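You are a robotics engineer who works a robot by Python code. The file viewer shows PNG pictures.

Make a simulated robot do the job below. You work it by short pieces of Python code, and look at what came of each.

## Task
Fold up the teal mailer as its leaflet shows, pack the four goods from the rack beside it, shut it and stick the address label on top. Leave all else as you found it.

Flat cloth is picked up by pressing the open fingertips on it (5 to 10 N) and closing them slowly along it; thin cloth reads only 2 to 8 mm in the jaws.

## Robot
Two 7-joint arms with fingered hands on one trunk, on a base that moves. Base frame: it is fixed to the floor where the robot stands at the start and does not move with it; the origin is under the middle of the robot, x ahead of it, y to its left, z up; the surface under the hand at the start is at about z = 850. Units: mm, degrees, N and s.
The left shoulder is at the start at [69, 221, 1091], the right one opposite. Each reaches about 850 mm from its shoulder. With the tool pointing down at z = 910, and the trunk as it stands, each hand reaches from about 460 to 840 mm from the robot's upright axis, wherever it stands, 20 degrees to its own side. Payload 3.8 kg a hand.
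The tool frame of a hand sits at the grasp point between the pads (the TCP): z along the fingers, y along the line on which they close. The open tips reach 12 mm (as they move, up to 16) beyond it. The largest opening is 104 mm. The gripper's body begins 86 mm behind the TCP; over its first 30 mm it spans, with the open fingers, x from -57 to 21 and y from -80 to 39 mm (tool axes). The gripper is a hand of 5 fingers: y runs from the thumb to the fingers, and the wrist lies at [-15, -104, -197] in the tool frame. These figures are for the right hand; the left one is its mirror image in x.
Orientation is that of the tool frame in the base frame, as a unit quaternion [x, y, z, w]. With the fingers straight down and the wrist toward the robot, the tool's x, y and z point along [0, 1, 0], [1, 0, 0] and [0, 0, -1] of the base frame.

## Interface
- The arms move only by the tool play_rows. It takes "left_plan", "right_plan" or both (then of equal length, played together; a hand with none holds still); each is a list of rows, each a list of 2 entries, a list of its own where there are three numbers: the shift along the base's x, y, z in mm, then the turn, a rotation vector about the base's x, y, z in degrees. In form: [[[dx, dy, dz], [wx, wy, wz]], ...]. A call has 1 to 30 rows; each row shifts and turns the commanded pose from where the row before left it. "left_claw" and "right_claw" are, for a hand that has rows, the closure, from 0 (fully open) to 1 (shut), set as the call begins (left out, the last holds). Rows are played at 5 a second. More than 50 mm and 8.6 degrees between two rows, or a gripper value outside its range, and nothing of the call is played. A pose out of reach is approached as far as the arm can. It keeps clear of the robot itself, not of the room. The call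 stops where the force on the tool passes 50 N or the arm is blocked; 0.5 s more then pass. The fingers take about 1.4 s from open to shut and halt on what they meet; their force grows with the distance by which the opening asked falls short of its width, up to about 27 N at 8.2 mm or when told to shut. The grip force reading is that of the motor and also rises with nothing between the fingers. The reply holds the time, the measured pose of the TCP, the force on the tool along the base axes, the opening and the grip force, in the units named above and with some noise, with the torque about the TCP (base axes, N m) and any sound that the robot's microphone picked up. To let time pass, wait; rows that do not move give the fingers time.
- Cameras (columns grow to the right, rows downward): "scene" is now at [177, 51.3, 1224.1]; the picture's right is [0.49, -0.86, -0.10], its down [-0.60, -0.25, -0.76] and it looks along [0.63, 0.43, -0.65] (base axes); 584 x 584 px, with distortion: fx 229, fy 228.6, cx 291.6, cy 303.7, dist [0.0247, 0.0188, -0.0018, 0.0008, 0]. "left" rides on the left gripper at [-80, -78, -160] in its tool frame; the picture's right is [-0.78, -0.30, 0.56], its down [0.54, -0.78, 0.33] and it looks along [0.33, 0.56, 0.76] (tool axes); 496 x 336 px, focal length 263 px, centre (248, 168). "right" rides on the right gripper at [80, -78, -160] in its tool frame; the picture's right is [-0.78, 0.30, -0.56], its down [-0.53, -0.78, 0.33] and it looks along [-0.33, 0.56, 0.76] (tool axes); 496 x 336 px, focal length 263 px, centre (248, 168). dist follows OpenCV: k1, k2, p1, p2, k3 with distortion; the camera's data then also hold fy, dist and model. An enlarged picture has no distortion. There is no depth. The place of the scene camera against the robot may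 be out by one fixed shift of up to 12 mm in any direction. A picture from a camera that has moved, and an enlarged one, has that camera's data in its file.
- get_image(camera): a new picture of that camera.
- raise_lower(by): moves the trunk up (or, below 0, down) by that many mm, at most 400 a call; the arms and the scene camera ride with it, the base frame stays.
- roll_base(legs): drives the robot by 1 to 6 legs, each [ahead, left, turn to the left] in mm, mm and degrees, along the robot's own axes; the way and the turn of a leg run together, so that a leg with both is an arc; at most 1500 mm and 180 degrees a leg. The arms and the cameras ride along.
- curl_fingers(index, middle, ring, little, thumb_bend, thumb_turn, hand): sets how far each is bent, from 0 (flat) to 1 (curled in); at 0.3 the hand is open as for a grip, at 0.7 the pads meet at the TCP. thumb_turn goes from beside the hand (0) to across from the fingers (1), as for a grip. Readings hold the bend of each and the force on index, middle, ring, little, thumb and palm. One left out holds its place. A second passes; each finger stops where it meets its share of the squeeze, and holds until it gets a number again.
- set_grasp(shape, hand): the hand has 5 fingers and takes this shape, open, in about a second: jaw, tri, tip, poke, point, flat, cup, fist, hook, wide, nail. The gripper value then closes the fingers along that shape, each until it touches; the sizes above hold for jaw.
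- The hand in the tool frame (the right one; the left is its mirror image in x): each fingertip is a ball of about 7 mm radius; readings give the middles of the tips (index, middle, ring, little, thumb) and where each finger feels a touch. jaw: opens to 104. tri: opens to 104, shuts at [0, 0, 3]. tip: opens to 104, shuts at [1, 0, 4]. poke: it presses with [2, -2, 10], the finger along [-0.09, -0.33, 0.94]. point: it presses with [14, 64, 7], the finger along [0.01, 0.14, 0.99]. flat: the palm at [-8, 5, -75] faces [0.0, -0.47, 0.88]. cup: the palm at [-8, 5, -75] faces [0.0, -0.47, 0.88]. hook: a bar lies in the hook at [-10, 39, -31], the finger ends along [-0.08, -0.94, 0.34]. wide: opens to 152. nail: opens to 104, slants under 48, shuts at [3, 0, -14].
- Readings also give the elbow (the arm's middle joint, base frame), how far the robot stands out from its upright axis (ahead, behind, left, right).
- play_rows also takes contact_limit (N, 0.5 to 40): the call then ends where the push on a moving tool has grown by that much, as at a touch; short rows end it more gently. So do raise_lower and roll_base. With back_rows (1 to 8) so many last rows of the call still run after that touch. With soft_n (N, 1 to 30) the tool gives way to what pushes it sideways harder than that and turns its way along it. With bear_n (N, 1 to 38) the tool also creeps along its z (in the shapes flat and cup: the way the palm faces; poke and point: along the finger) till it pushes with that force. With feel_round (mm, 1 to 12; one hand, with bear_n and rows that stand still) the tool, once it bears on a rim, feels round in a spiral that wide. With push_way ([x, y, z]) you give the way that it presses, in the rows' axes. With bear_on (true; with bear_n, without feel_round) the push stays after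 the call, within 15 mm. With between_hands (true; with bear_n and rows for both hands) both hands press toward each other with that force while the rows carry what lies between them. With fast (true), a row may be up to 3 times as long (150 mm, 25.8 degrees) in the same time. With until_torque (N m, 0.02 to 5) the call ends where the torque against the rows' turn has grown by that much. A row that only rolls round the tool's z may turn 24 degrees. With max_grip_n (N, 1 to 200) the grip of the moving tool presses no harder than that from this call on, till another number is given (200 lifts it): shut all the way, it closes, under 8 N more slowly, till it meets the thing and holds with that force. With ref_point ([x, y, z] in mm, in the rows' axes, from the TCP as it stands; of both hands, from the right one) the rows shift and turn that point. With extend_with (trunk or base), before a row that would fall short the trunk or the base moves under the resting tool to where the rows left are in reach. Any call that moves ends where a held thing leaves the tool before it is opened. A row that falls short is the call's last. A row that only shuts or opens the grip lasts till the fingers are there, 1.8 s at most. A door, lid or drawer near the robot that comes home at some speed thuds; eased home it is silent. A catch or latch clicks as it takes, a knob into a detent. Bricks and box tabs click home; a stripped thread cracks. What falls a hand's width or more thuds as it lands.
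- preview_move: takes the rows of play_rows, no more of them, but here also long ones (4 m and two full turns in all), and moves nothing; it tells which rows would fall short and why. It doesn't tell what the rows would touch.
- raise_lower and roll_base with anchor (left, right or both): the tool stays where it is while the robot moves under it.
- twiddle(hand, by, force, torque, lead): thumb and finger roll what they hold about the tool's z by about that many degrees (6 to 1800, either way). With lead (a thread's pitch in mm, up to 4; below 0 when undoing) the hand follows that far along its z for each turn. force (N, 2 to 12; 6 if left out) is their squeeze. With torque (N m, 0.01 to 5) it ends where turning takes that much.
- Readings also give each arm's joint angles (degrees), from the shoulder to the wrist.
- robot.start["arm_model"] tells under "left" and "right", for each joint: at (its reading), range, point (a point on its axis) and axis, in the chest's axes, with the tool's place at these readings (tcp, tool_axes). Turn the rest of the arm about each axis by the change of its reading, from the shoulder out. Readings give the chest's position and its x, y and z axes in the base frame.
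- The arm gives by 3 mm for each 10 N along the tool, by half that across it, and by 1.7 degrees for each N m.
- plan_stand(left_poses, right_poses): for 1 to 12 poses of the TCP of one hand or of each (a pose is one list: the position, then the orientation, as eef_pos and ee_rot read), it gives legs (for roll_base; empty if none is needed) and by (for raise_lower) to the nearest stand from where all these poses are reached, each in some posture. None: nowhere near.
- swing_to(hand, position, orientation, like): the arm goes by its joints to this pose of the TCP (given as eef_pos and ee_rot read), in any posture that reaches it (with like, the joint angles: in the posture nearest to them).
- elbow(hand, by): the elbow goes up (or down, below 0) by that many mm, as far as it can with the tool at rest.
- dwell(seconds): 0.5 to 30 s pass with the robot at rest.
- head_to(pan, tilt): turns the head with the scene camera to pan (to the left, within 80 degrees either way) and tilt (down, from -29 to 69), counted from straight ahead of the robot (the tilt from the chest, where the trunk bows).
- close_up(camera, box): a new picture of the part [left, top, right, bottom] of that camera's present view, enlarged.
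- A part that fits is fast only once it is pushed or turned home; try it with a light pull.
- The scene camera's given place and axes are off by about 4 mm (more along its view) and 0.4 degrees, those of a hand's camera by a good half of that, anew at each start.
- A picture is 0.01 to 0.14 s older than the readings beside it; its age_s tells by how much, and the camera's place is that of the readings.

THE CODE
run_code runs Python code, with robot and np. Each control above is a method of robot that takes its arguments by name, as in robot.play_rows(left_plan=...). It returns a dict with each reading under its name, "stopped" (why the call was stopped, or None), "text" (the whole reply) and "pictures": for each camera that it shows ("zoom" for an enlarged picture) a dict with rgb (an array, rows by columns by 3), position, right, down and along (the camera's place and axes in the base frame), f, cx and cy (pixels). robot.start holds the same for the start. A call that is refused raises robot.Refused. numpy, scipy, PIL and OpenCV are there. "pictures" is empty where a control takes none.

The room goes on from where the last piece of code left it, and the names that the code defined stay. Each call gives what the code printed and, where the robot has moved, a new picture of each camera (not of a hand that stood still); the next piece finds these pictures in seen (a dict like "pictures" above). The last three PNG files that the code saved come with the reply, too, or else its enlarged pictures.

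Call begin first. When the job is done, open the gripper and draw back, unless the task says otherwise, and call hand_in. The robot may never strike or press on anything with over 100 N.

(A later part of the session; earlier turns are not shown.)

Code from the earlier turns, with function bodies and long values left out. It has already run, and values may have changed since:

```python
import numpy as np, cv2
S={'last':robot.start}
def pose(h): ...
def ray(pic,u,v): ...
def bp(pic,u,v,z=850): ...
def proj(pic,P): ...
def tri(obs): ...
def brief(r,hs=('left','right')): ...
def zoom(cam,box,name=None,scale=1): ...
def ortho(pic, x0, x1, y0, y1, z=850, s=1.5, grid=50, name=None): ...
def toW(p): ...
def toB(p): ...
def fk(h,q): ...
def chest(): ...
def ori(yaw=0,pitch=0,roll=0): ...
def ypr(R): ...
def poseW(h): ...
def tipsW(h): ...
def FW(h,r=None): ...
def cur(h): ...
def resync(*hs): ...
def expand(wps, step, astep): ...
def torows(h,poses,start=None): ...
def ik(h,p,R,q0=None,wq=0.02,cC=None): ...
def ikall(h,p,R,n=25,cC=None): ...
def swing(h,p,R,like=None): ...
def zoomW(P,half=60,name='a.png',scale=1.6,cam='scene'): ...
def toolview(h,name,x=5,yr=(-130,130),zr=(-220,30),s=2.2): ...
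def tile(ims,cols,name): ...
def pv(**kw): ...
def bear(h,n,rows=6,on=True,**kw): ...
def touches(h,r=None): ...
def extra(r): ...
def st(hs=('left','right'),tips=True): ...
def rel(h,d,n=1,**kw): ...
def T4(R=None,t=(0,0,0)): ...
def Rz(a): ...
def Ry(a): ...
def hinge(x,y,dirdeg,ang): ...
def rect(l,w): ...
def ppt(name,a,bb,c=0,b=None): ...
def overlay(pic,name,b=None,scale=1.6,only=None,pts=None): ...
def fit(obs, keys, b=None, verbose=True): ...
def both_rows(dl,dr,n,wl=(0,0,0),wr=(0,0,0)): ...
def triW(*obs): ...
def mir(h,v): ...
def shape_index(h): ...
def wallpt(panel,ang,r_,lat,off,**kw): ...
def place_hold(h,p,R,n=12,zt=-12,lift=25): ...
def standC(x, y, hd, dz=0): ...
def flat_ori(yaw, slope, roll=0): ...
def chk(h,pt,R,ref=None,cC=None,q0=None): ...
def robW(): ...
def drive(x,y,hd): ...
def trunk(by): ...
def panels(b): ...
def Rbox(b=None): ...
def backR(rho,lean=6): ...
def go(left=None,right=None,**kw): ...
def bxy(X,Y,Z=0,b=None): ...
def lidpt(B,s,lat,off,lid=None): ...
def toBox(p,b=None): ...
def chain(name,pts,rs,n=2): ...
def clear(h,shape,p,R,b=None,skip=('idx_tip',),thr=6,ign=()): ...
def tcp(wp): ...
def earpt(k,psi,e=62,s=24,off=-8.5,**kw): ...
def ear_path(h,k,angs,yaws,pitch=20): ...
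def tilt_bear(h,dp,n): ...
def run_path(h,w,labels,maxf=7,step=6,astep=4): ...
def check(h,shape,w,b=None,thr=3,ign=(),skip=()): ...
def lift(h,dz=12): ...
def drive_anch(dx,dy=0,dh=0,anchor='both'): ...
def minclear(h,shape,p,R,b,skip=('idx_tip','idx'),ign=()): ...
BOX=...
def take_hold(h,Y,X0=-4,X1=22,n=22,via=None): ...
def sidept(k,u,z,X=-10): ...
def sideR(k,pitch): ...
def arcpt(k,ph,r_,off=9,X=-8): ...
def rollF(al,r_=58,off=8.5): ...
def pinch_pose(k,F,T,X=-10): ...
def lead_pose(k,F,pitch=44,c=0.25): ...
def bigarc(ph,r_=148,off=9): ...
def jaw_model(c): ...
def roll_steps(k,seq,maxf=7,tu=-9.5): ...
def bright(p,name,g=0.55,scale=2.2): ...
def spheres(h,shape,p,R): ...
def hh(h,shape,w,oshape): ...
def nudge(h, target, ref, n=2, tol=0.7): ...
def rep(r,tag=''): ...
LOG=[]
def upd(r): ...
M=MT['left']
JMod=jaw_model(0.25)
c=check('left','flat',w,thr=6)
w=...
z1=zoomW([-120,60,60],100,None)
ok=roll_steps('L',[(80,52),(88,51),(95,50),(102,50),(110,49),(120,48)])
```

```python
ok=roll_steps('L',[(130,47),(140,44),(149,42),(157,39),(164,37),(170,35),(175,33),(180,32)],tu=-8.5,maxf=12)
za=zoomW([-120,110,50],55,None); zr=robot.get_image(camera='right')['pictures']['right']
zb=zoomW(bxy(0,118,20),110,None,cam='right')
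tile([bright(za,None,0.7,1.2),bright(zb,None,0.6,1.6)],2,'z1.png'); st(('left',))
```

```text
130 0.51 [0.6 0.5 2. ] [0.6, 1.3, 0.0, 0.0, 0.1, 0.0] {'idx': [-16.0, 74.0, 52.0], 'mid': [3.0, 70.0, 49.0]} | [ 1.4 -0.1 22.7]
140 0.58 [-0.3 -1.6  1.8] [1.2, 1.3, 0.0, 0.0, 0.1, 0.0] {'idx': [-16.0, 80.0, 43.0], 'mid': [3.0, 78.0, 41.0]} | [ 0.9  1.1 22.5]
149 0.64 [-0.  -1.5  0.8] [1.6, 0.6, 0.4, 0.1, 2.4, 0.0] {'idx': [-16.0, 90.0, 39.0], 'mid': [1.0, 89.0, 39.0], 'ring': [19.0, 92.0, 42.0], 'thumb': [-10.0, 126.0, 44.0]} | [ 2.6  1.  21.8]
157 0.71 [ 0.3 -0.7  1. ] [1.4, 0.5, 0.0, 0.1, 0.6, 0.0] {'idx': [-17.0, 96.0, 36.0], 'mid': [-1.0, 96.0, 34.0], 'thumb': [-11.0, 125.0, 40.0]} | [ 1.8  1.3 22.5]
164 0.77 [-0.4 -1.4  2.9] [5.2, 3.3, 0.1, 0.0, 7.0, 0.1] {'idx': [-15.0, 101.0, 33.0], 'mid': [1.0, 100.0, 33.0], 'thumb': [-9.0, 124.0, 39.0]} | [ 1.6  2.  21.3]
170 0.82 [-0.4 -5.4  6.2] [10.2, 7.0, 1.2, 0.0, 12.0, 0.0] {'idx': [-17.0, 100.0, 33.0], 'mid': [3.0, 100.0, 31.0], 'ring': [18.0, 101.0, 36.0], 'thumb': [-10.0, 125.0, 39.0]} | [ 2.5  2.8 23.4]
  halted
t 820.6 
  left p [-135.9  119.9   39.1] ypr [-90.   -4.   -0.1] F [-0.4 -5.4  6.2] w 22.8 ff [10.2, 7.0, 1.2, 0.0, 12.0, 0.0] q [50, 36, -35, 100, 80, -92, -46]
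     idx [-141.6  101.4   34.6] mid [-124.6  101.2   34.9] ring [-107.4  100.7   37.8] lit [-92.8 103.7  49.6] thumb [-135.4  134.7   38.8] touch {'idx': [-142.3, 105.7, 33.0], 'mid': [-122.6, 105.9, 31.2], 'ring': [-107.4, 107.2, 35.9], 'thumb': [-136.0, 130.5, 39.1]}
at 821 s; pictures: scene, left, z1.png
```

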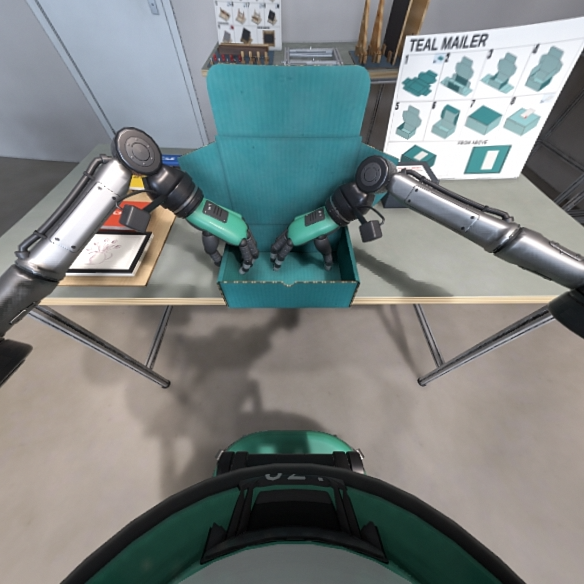

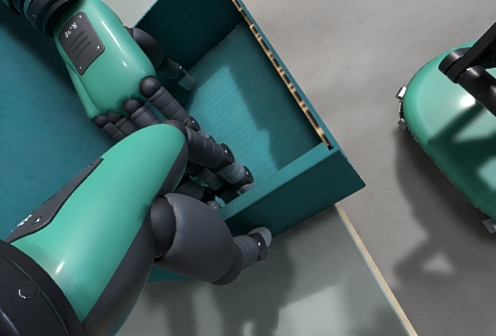

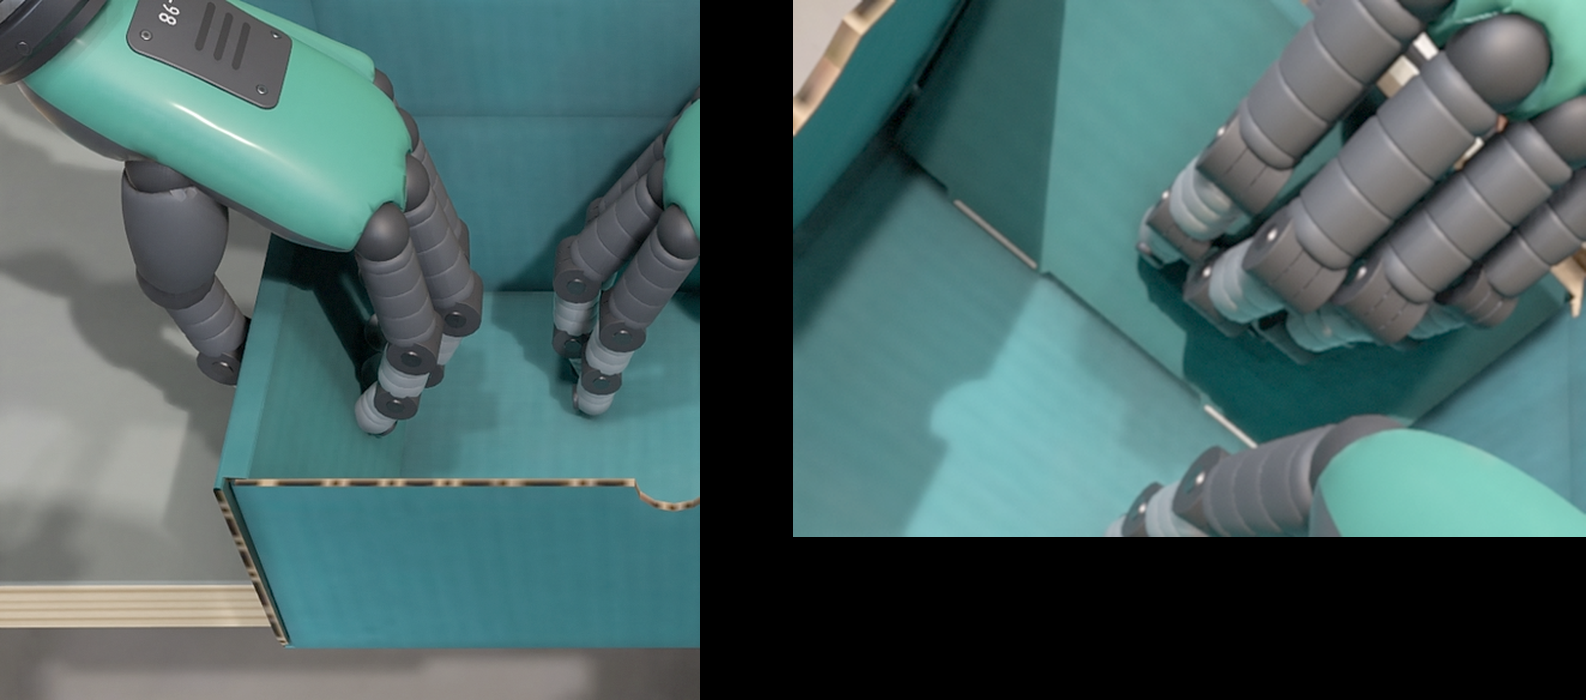

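```python
za=zoomW(bxy(-44,100,5),45,None,cam='right')
zc=zoomW(bxy(-78,122,82),14,None)
zd=zoomW(bxy(-78,-122,82),14,None)
tile([bright(za,None,0.5,1.6),bright(zc,None,0.7,1.2),bright(zd,None,0.7,1.2)],2,'z1.png')
```

```text
at 824 s; pictures: z1.png
```

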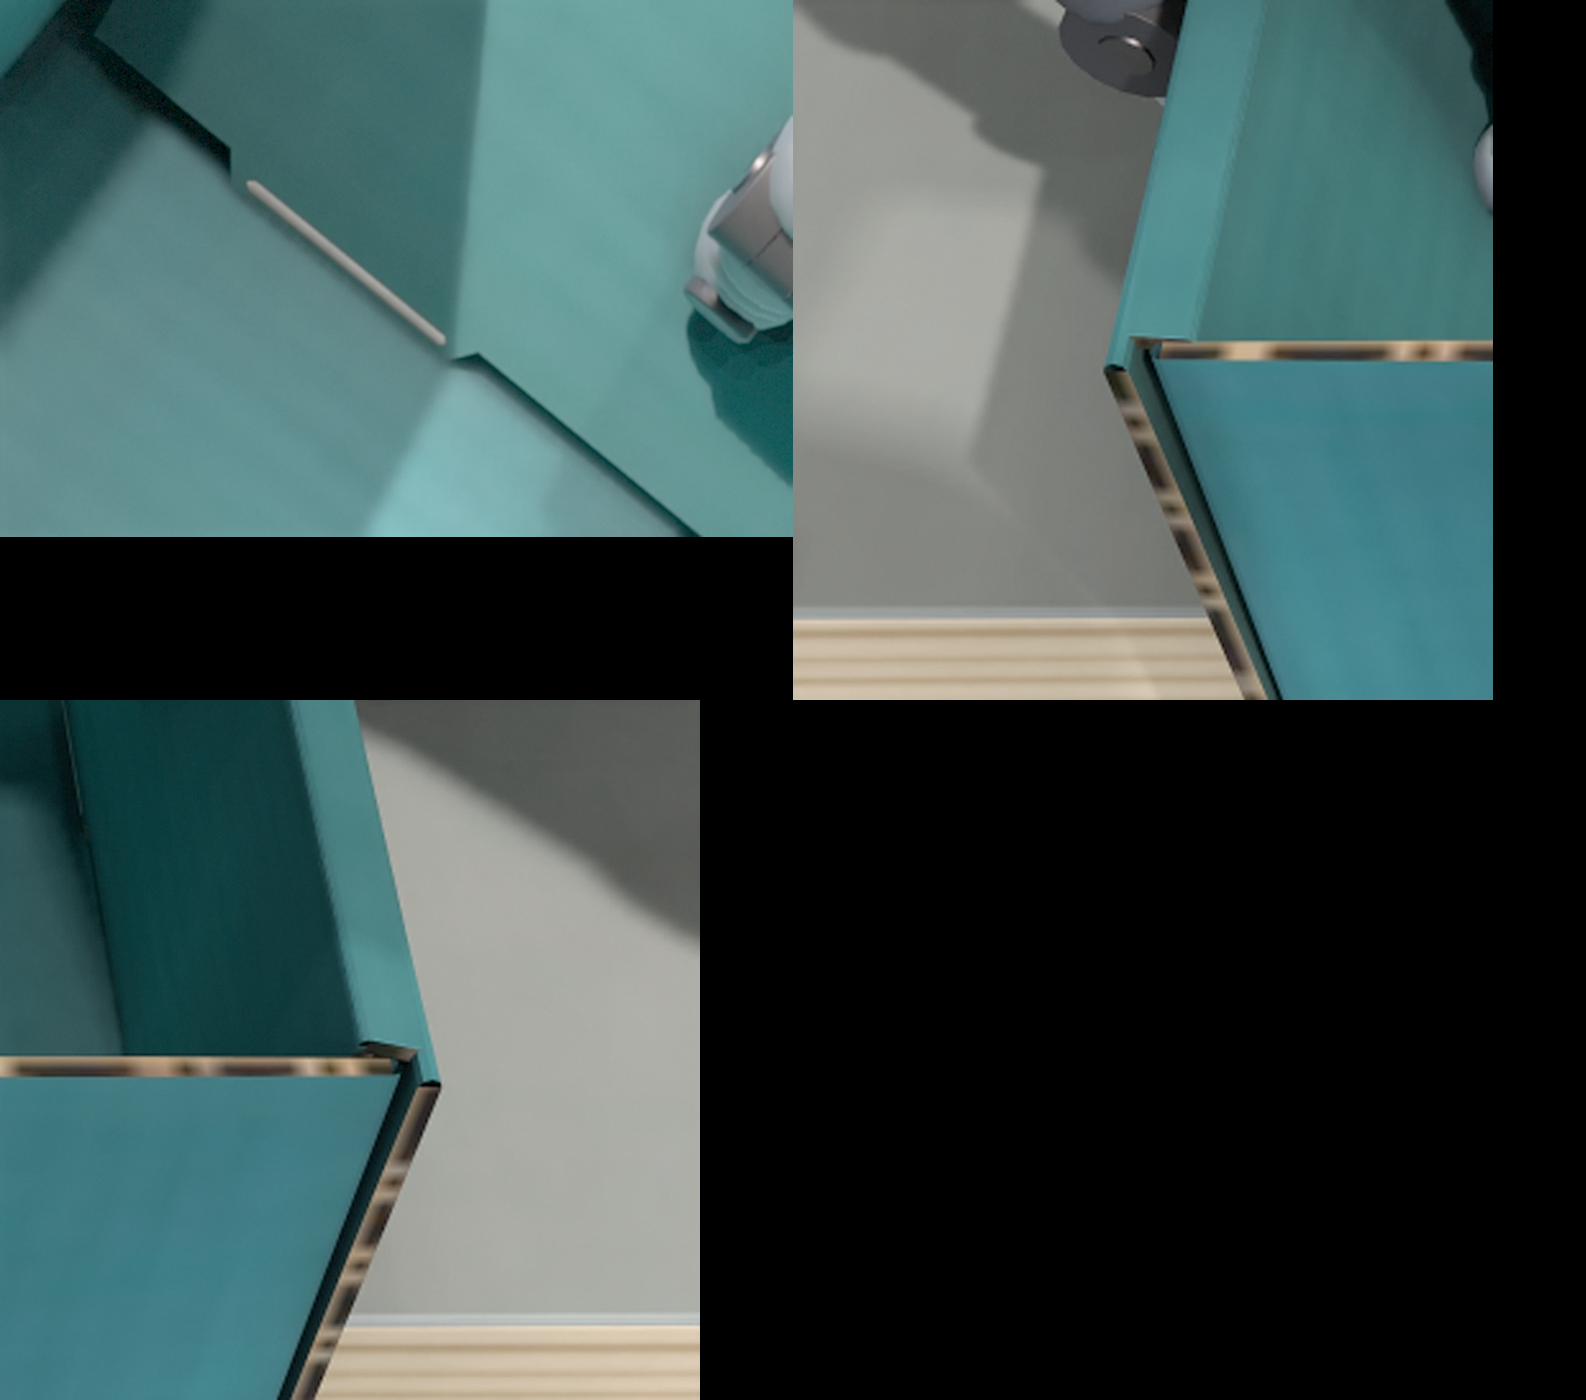

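```python
def rep(h):
    r=S['last']; print(FW(h),'w',r[h+'_gripper_opening'] if h+'_gripper_opening' in r else '',r[h+'_finger forces'],{n:toBox(v).round().tolist() for n,v in touches(h).items()},'|',FW('right' if h=='left' else 'left'))
print([k for k in S['last'].keys()])
for i in range(3):
    p,R=cur('left'); go(left=(p+[0,0,1.5],R),hold=2); rep('left')
za=zoomW(bxy(-44,108,5),60,None,cam='right'); zc=zoomW(bxy(-78,122,82),14,None)
tile([bright(za,None,0.5,1.4),bright(zc,None,0.7,1)],2,'z1.png')
```

```text
['stopped', 'text', 'time_s', 'left_eef_pos', 'left_ee_rot', 'left_wrist_force', 'left_moment', 'left_grip_width', 'left_gripper_force', 'left_shape', 'left_bend', 'left_finger forces', 'left_fingertips', 'left_touch', 'left_joint angles', 'left_elbow', 'right_eef_pos', 'right_ee_rot', 'right_wrist_force', 'right_still pressing with', 'right_moment', 'right_grip_width', 'right_gripper_force', 'right_shape', 'right_bend', 'right_finger forces', 'right_fingertips', 'right_touch', 'right_joint angles', 'right_elbow', "left joints allow a turn about the tool's z of", 'trunk travel left (down, up)', 'robot x, y, heading', 'stands out', 'chest position', 'chest axes', 'head pan, tilt', 'pictures']
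[ 1.6 -6.3  4.1] w  [8.9, 5.5, 1.3, 0.1, 8.4, 0.0] {'idx': [-16.0, 101.0, 33.0], 'mid': [2.0, 99.0, 32.0], 'ring': [16.0, 101.0, 36.0], 'thumb': [-10.0, 124.0, 38.0]} | [ 2.3  2.2 21.6]
[ 0.8 -6.8  0. ] w  [8.2, 5.3, 1.3, 0.0, 7.9, 0.0] {'idx': [-16.0, 101.0, 34.0], 'mid': [2.0, 100.0, 32.0], 'ring': [17.0, 101.0, 36.0], 'thumb': [-11.0, 124.0, 39.0]} | [ 2.6  3.4 22.8]
[ 1.6 -8.1 -0.1] w  [7.9, 5.2, 1.4, 0.0, 7.4, 0.0] {'idx': [-16.0, 101.0, 35.0], 'mid': [0.0, 100.0, 34.0], 'ring': [17.0, 101.0, 36.0], 'thumb': [-11.0, 125.0, 39.0]} | [ 0.6  2.7 22.8]
at 829 s; pictures: scene, z1.png
```

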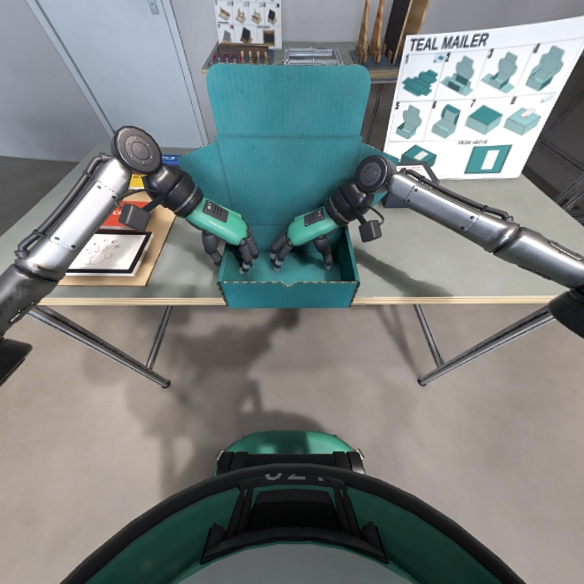

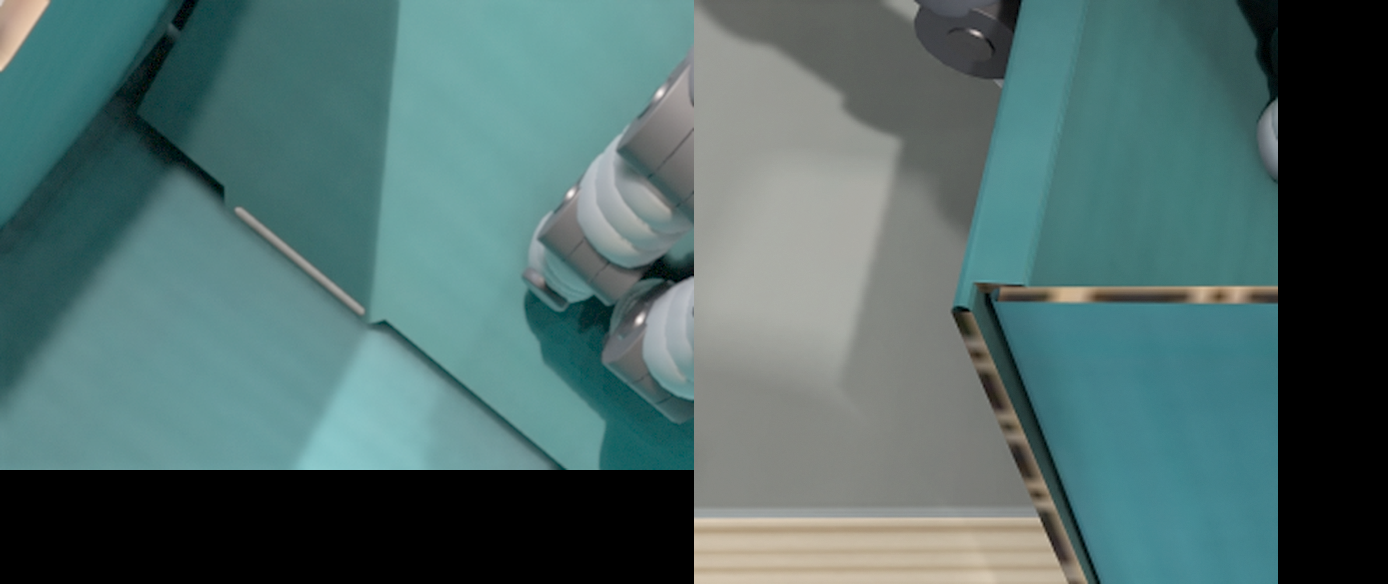

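```python
def rep(h):
    r=S['last']; print(FW(h),'w',r[h+'_grip_width'],r[h+'_finger forces'],{n:toBox(v).round().tolist() for n,v in touches(h).items()},'|',FW('right' if h=='left' else 'left'))
for c,d in [(0.84,(0,-1.0,1.0)),(0.86,(0,0,1.0)),(0.88,(0,0.5,1.0))]:
    p,R=cur('left'); r=go(left=(p+d,R),left_claw=c,hold=3); rep('left')
    if r['left_grip_width']<19: break
za=zoomW(bxy(-44,108,5),60,None,cam='right'); zc=zoomW(bxy(-78,122,82),14,None)
tile([bright(za,None,0.5,1.4),bright(zc,None,0.7,1)],2,'z1.png')
```

```text
[-0.4 -4.9  0.6] w 18.9 [5.6, 3.8, 1.2, 0.0, 6.7, 0.0] {'idx': [-14.0, 104.0, 35.0], 'mid': [2.0, 103.0, 35.0], 'ring': [19.0, 104.0, 38.0], 'thumb': [-9.0, 125.0, 40.0]} | [ 1.4  3.1 22.8]
at 833 s; pictures: scene, left, z1.png
```

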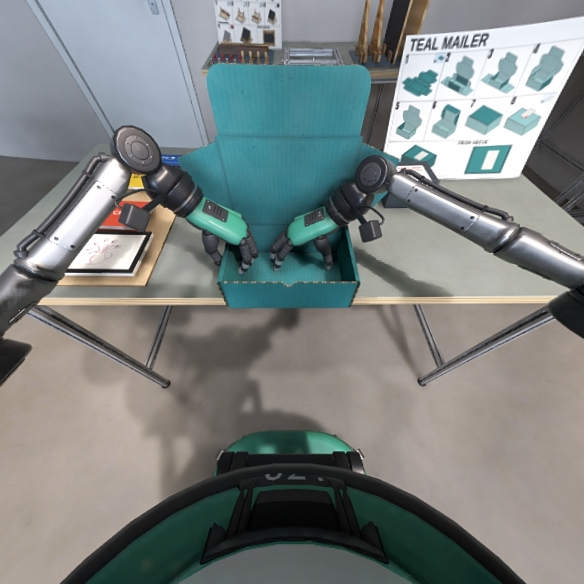

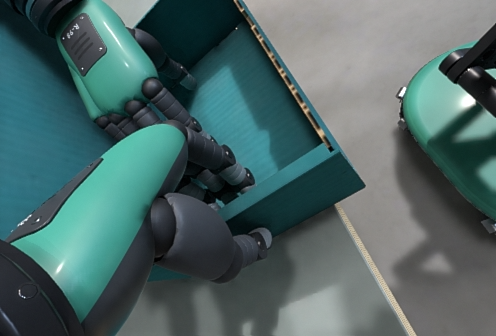

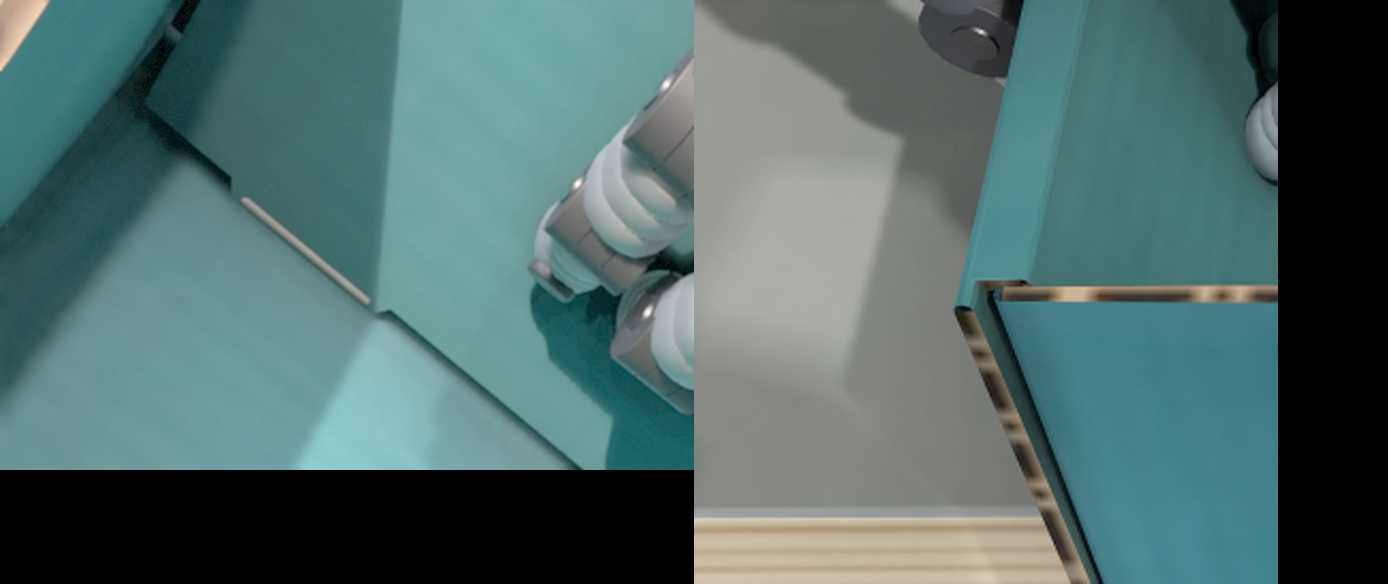

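```python
for c,d in [(0.87,(0,0.6,0.5)),(0.90,(0,1.2,0.3)),(0.93,(0,1.4,0)),(0.96,(0,1.4,0)),(0.99,(0,1.0,0))]:
    p,R=cur('left'); r=go(left=(p+d,R),left_claw=c,hold=3); rep('left')
    if sum(r['left_finger forces'][:4])>19: break
za=zoomW(bxy(-44,115,5),60,None,cam='right'); zc=zoomW(bxy(-78,122,82),14,None)
tile([bright(za,None,0.5,1.4),bright(zc,None,0.7,1)],2,'z1.png')
```

```text
[-0.5 -4.3 -0.3] w 18.1 [8.7, 5.0, 1.1, 0.0, 10.9, 0.0] {'idx': [-16.0, 105.0, 36.0], 'mid': [2.0, 105.0, 36.0], 'ring': [18.0, 105.0, 40.0], 'thumb': [-9.0, 125.0, 41.0]} | [ 1.4  1.5 22. ]
  SOUND: heard: click, click
   > heard: click, click
[ 0.8  2.2 -1.3] w 11.2 [5.8, 1.8, 0.0, 0.0, 9.5, 0.1] {'idx': [-16.0, 114.0, 38.0], 'mid': [1.0, 115.0, 37.0], 'thumb': [-11.0, 124.0, 41.0]} | [ 1.2  0.7 22.8]
  SOUND: heard: click, click
   > heard: click, click
[-1.2 -1.3 -0.4] w 8.6 [4.3, 2.2, 0.1, 0.5, 5.5, 0.0] {'idx': [-15.0, 115.0, 38.0], 'mid': [2.0, 116.0, 39.0], 'lit': [34.0, 115.0, 54.0], 'thumb': [-9.0, 125.0, 41.0]} | [ 1.4 -0.3 22.7]
[ 0.7 -3.9 -0.2] w 7.9 [7.3, 4.6, 1.5, 1.6, 10.4, 0.0] {'idx': [-16.0, 115.0, 38.0], 'mid': [2.0, 115.0, 40.0], 'ring': [19.0, 116.0, 43.0], 'lit': [33.0, 116.0, 54.0], 'thumb': [-10.0, 124.0, 41.0]} | [ 0.7  1.4 23.9]
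[ 0.1 -4.7 -0.9] w 6.2 [15.1, 9.6, 2.6, 2.2, 22.4, 0.0] {'idx': [-12.0, 113.0, 40.0], 'mid': [-1.0, 113.0, 40.0], 'ring': [17.0, 115.0, 43.0], 'lit': [32.0, 114.0, 55.0], 'thumb': [-10.0, 123.0, 42.0]} | [ 1.4  1.1 23.3]
at 842 s; pictures: scene, left, z1.png
```

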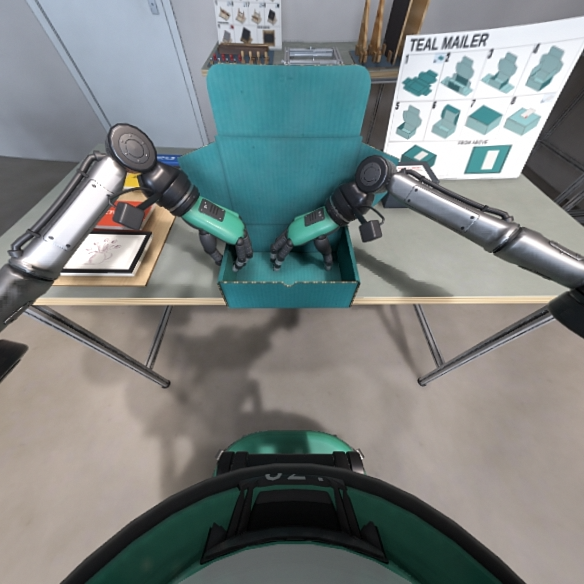

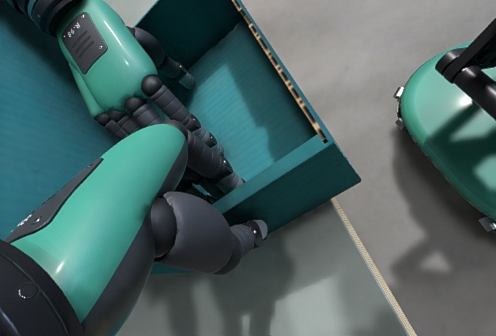

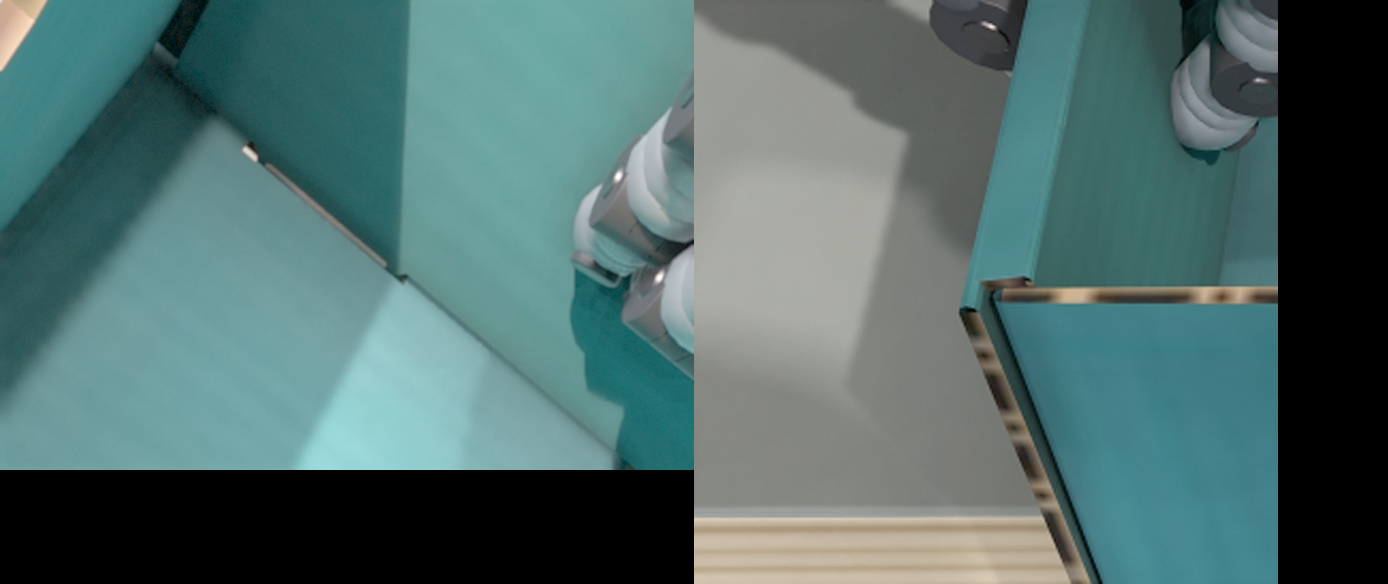

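```python
print(LOG)
p,R=cur('left'); go(left=(p+[0,-1.5,0],R),left_claw=0.9,hold=3); rep('left')
p,R=cur('left'); go(left=(p,R),left_claw=0.62,hold=5); rep('left')
BOX.update(L=90,L1=85,L2=95)
za=zoomW(bxy(-44,115,5),60,None,cam='right')
p,R=cur('left'); go(left=[(p+[0,0,85],R)],step=12)
zb=zoomW(bxy(0,118,10),110,None,cam='right')
zc=zoomW(bxy(-78,122,82),14,None); zd=zoomW(bxy(-78,-122,82),14,None)
tile([bright(za,None,0.5,1.4),bright(zb,None,0.5,1.4),bright(zc,None,0.7,1),bright(zd,None,0.7,1)],2,'z1.png')
```

```text
[(837.3, 'heard: click, click'), (838.7, 'heard: click, click')]
[ 0.2 -1.3 -0.9] w 10.8 [0.6, 0.6, 0.2, 0.1, 0.2, 0.0] {'idx': [-18.0, 115.0, 40.0], 'mid': [2.0, 115.0, 40.0]} | [ 1.2  0.1 22.7]
[-0.5  0.4  0.3] w 38.9 [0.0, 0.1, 0.1, 0.1, 0.0, 0.0] {} | [ 0.7  0.3 22.3]
at 850 s; pictures: scene, left, z1.png
```

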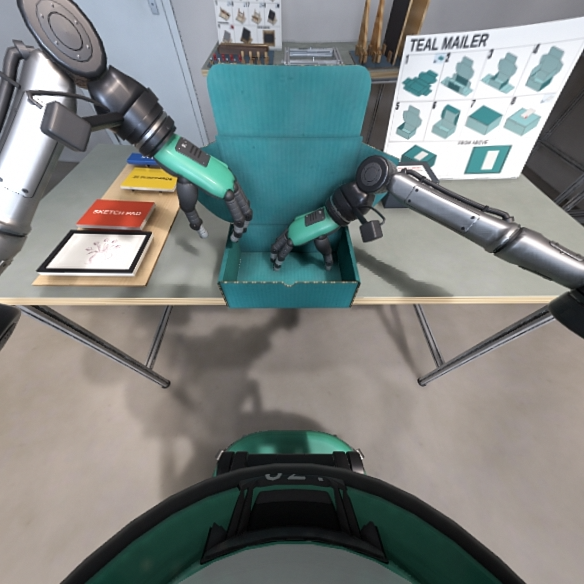

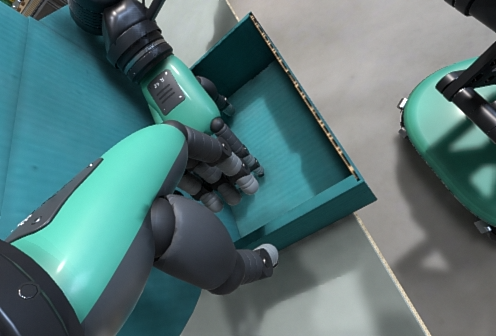

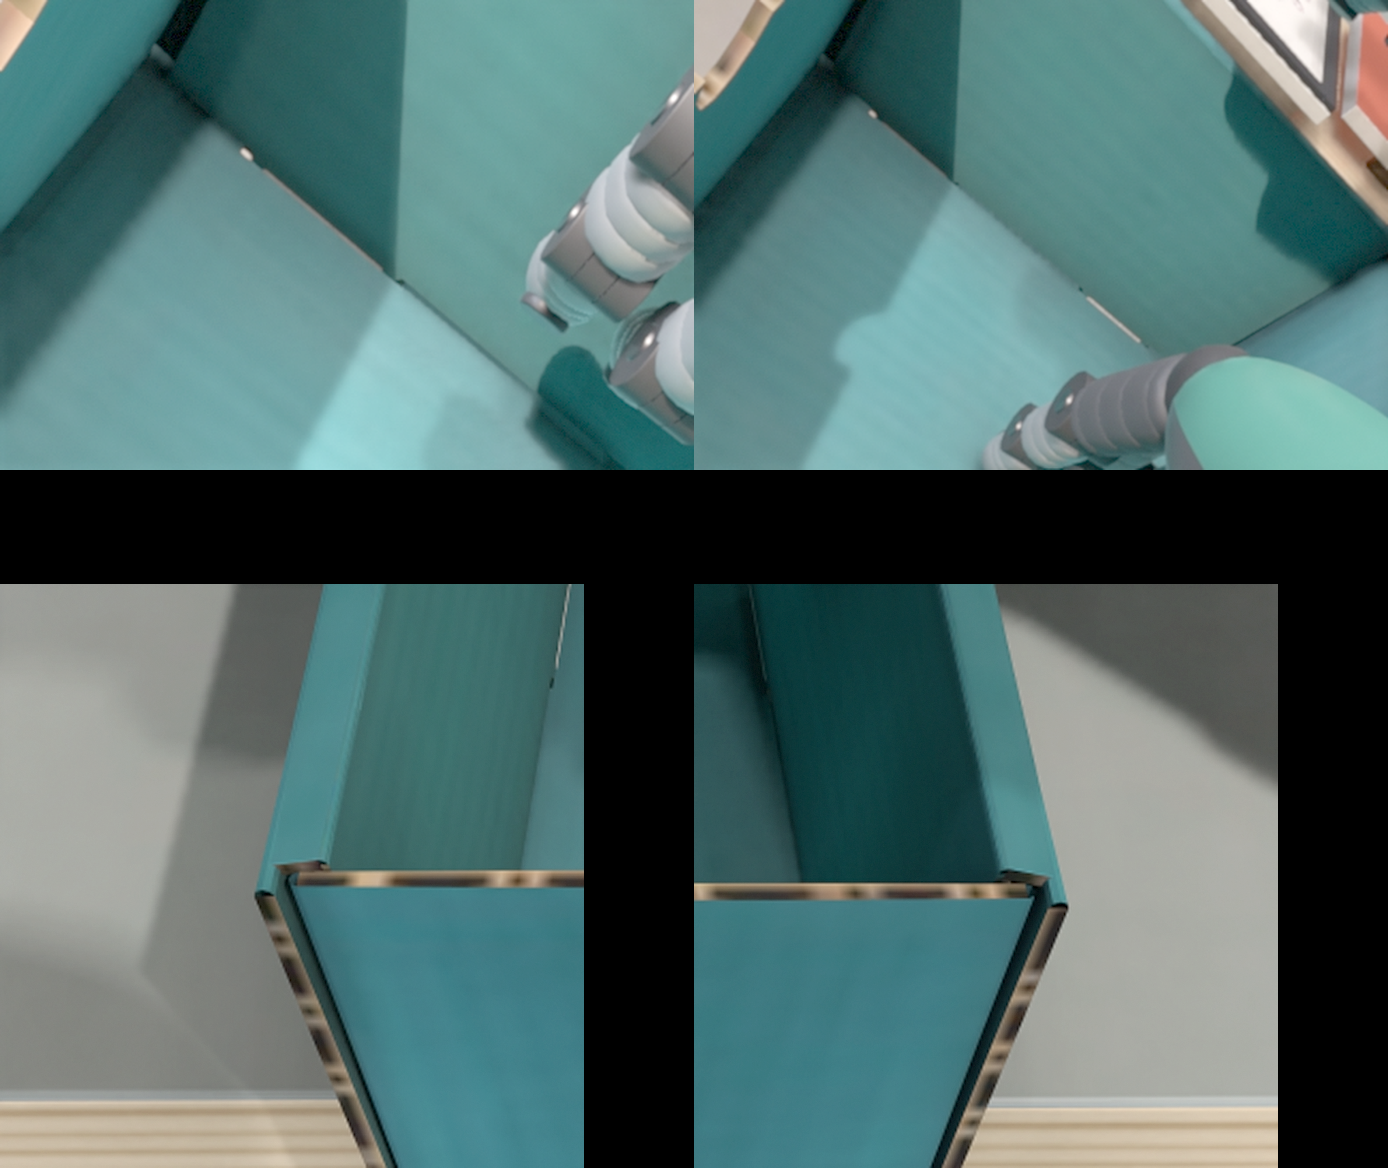

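```python
def jm(h,c): return np.array(mir(h,(-2.5,59-52*c,3.5)),float)
Rl=sideR('L',2)
w=[(bxy(-8,120,104),Rl,jm('left',0.75))]
go(left=w,left_claw=0.75,step=10,hold=2); nudge('left',bxy(-8,120,104),jm('left',0.75))
go(left=(bxy(-8,120,86),Rl,jm('left',0.75)),step=2,contact_limit=3); rep('left')
ims=[]
for n in (8,16):
    bear('left',n,rows=6,on=True); rep('left')
ims.append(bright(zoomW(bxy(-44,115,5),60,None,cam='right'),None,0.5,1.4)); zc=zoomW(bxy(-78,122,82),14,None)
lift('left',20); rep('left')
ims.append(bright(zoomW(bxy(-44,115,5),60,None,cam='right'),None,0.5,1.4)); zd=zoomW(bxy(-78,122,82),14,None)
tile(ims+[bright(zc,None,0.7,1),bright(zd,None,0.7,1)],2,'z1.png')
```

```text
> stopped in row 8 (left hand): the force on the tool changed by as much as was asked; the commanded pose now lies on the row's line, as far along as the tool got
[ 0.3 -0.   0.9] w 23.7 [1.1, 0.1, 0.0, 0.0, 0.0, 0.0] {'idx': [-20.0, 118.0, 84.0]} | [-0.4 -0.4 23.1]
[1.4 0.4 8.5] w 24.2 [8.7, 0.3, 0.0, 0.0, 0.0, 0.1] {'idx': [-21.0, 118.0, 84.0], 'mid': [-3.0, 120.0, 84.0]} | [ 1.4  0.8 22.3]
[ 0.3  1.2 15.8] w 24.6 [16.4, 0.0, 0.0, 0.0, 0.0, 0.1] {'idx': [-21.0, 118.0, 86.0]} | [ 1.3  0.4 22. ]
[-0.2 -0.1 -0.1] w 24.9 [0.0, 0.0, 0.0, 0.0, 0.0, 0.0] {} | [ 0.5 -0.5 22.4]
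at 861 s; pictures: scene, left, z1.png
```

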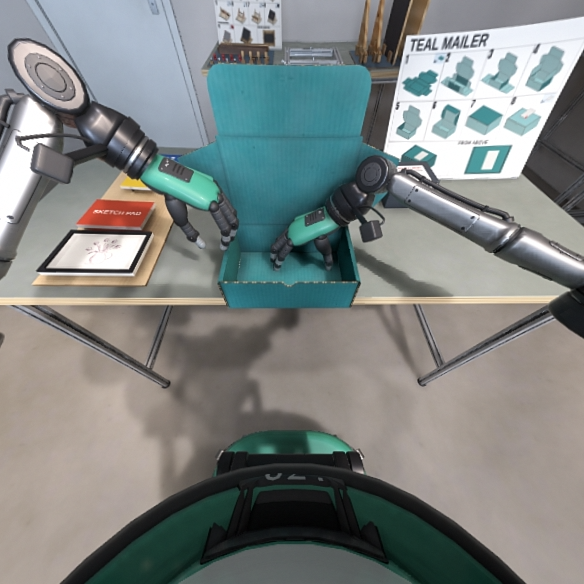

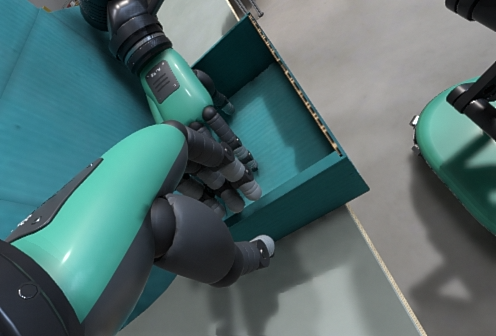

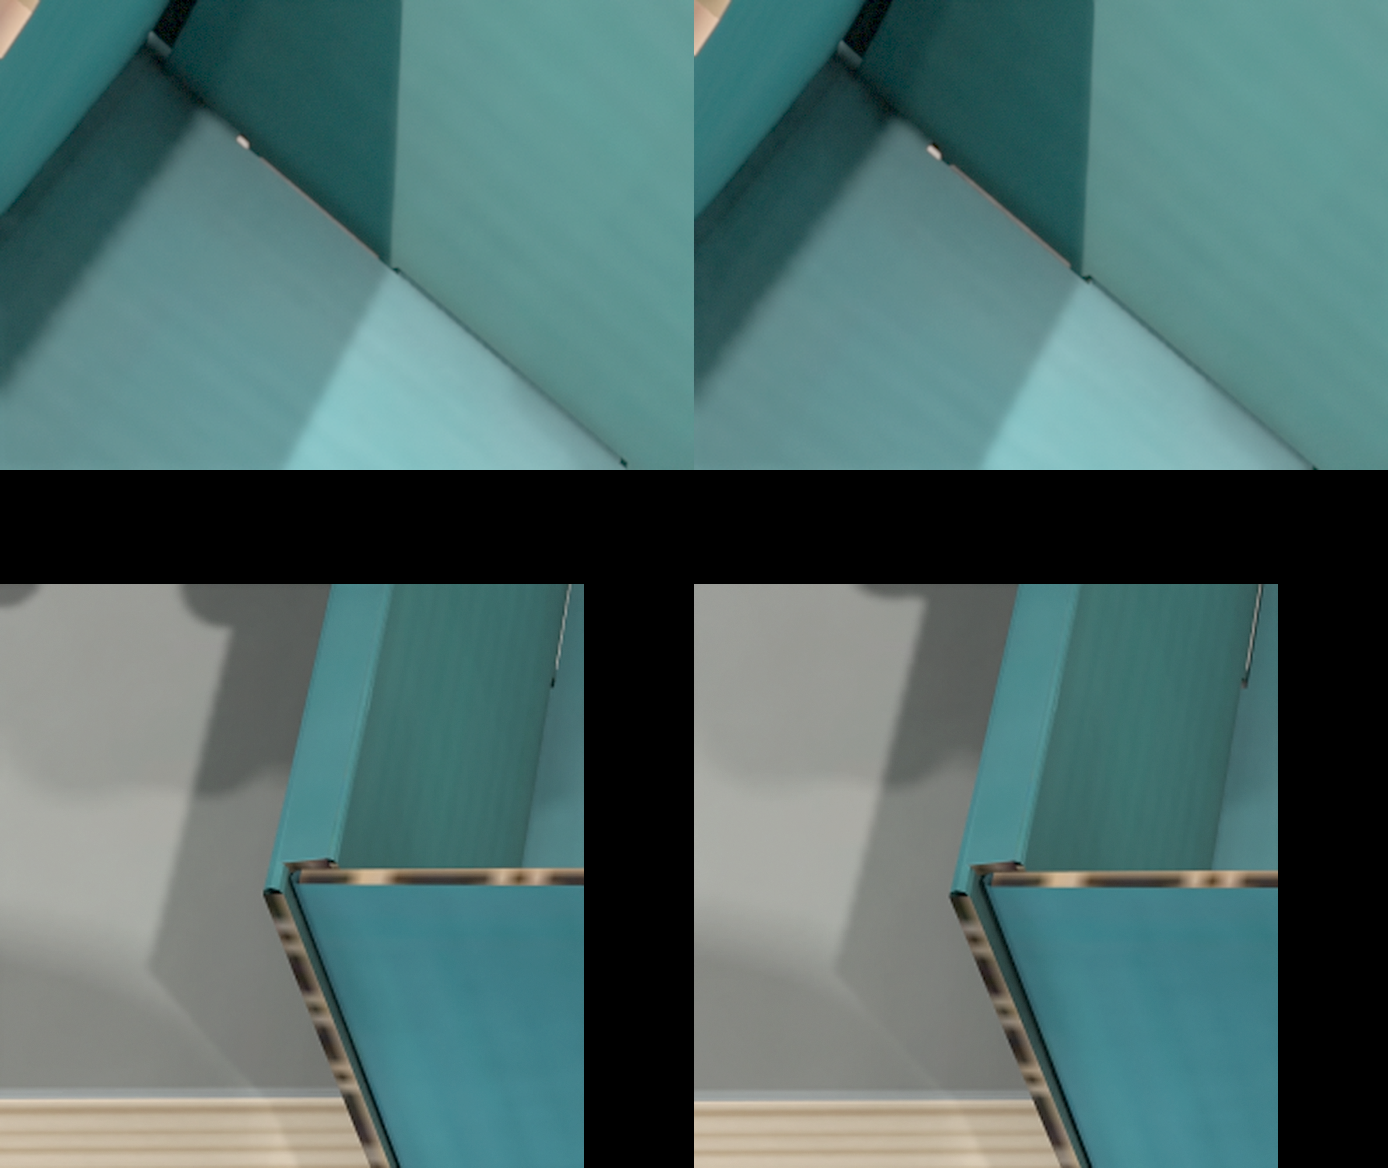

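```python
lift('right',12)
R=Rbox()*ori(90,2,0); Rr=sideR('R',2)
w=[(bxy(-4,-34,30),R),(bxy(-10,-34,120),R)]
go(right=w,step=15)
go(right=(bxy(-8,-120,112),Rr,jm('right',0.75)),right_claw=0.75,step=12,hold=2)
RL=Rbox()*ori(-90,2,0)
w=[(bxy(-10,34,128),RL),(bxy(-4,34,30),RL),(bxy(14,34,20),RL)]
print(check('left','jaw',w)); hh('left','jaw',w,jaw_model(0.75))
if pv(left=w):
    go(left=w,left_claw=0,step=15)
    za=zoomW(bxy(-44,-115,5),60,None,cam='left'); zb=zoomW(bxy(0,-118,10),110,None,cam='left')
    tile([bright(za,None,0.4,1.4),bright(zb,None,0.4,1.4)],2,'z1.png')
```

```text
CHK 20 {}
{}
HH (np.float64(58.2), 'mid', 'mid', 8)
PV 7 rows: every row is in reach
at 873 s; pictures: scene, right, left, z1.png
```

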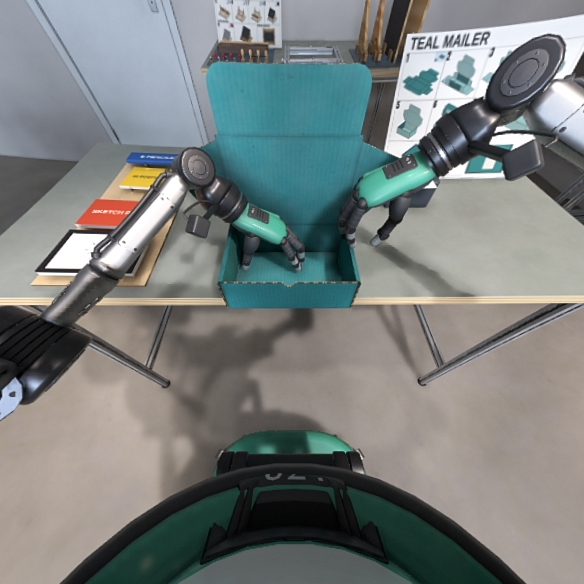

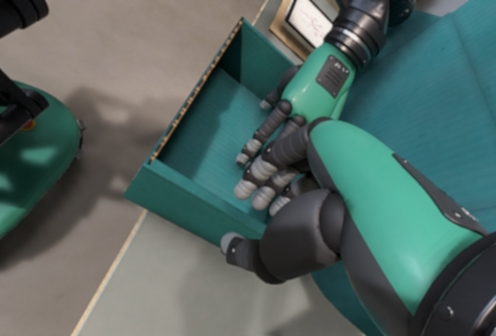

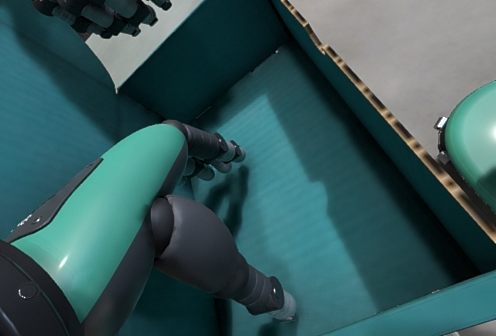

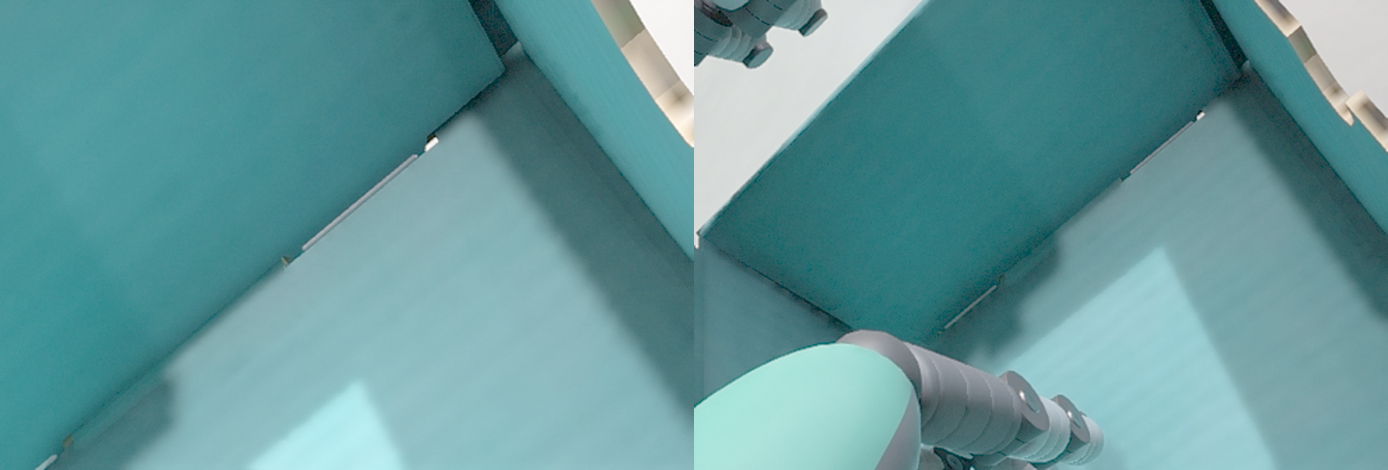

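```python
go(right=(bxy(-8,-120,102),Rr,jm('right',0.75)),step=6); nudge('right',bxy(-8,-120.5,102),jm('right',0.75))
go(right=(bxy(-8,-120.5,86),Rr,jm('right',0.75)),step=2,contact_limit=3,quiet=True); rep('right')
ims=[]
for n in (8,16,22):
    bear('right',n,rows=6,on=True); rep('right')
ims.append(bright(zoomW(bxy(-44,-115,5),60,None,cam='left'),None,0.4,1.4)); zc=zoomW(bxy(-78,-122,82),14,None)
lift('right',16); rep('right')
ims.append(bright(zoomW(bxy(-44,-115,5),60,None,cam='left'),None,0.4,1.4)); zd=zoomW(bxy(-78,-122,82),14,None)
tile(ims+[bright(zc,None,0.7,1),bright(zd,None,0.7,1)],2,'z1.png')
```

```text
[0.2 2.  1.1] w 25.5 [0.4, 0.7, 0.0, 0.0, 0.0, 0.1] {'idx': [-18.0, -124.0, 86.0], 'mid': [3.0, -122.0, 84.0]} | [0.3 1.  0.3]
  SOUND: heard: click, click
   > heard: click, click
[ 0.5  0.8 -0.5] w 23.5 [0.5, 0.1, 0.0, 0.1, 0.0, 0.1] {'idx': [-17.0, -127.0, 84.0]} | [ 0.   0.1 -1.1]
[-0.2  0.3  0.3] w 24.2 [0.1, 0.1, 0.0, 0.2, 0.0, 0.0] {} | [0.4 0.6 0.3]
[0.9 0.1 0.7] w 24.2 [0.2, 0.4, 0.1, 0.1, 0.1, 0.1] {} | [-0.3 -0.2  0.1]
[ 0.3  0.1 -0.1] w 24.2 [0.0, 0.0, 0.0, 0.0, 0.0, 0.0] {} | [0.5 0.4 1. ]
at 882 s; pictures: scene, right, z1.png
```

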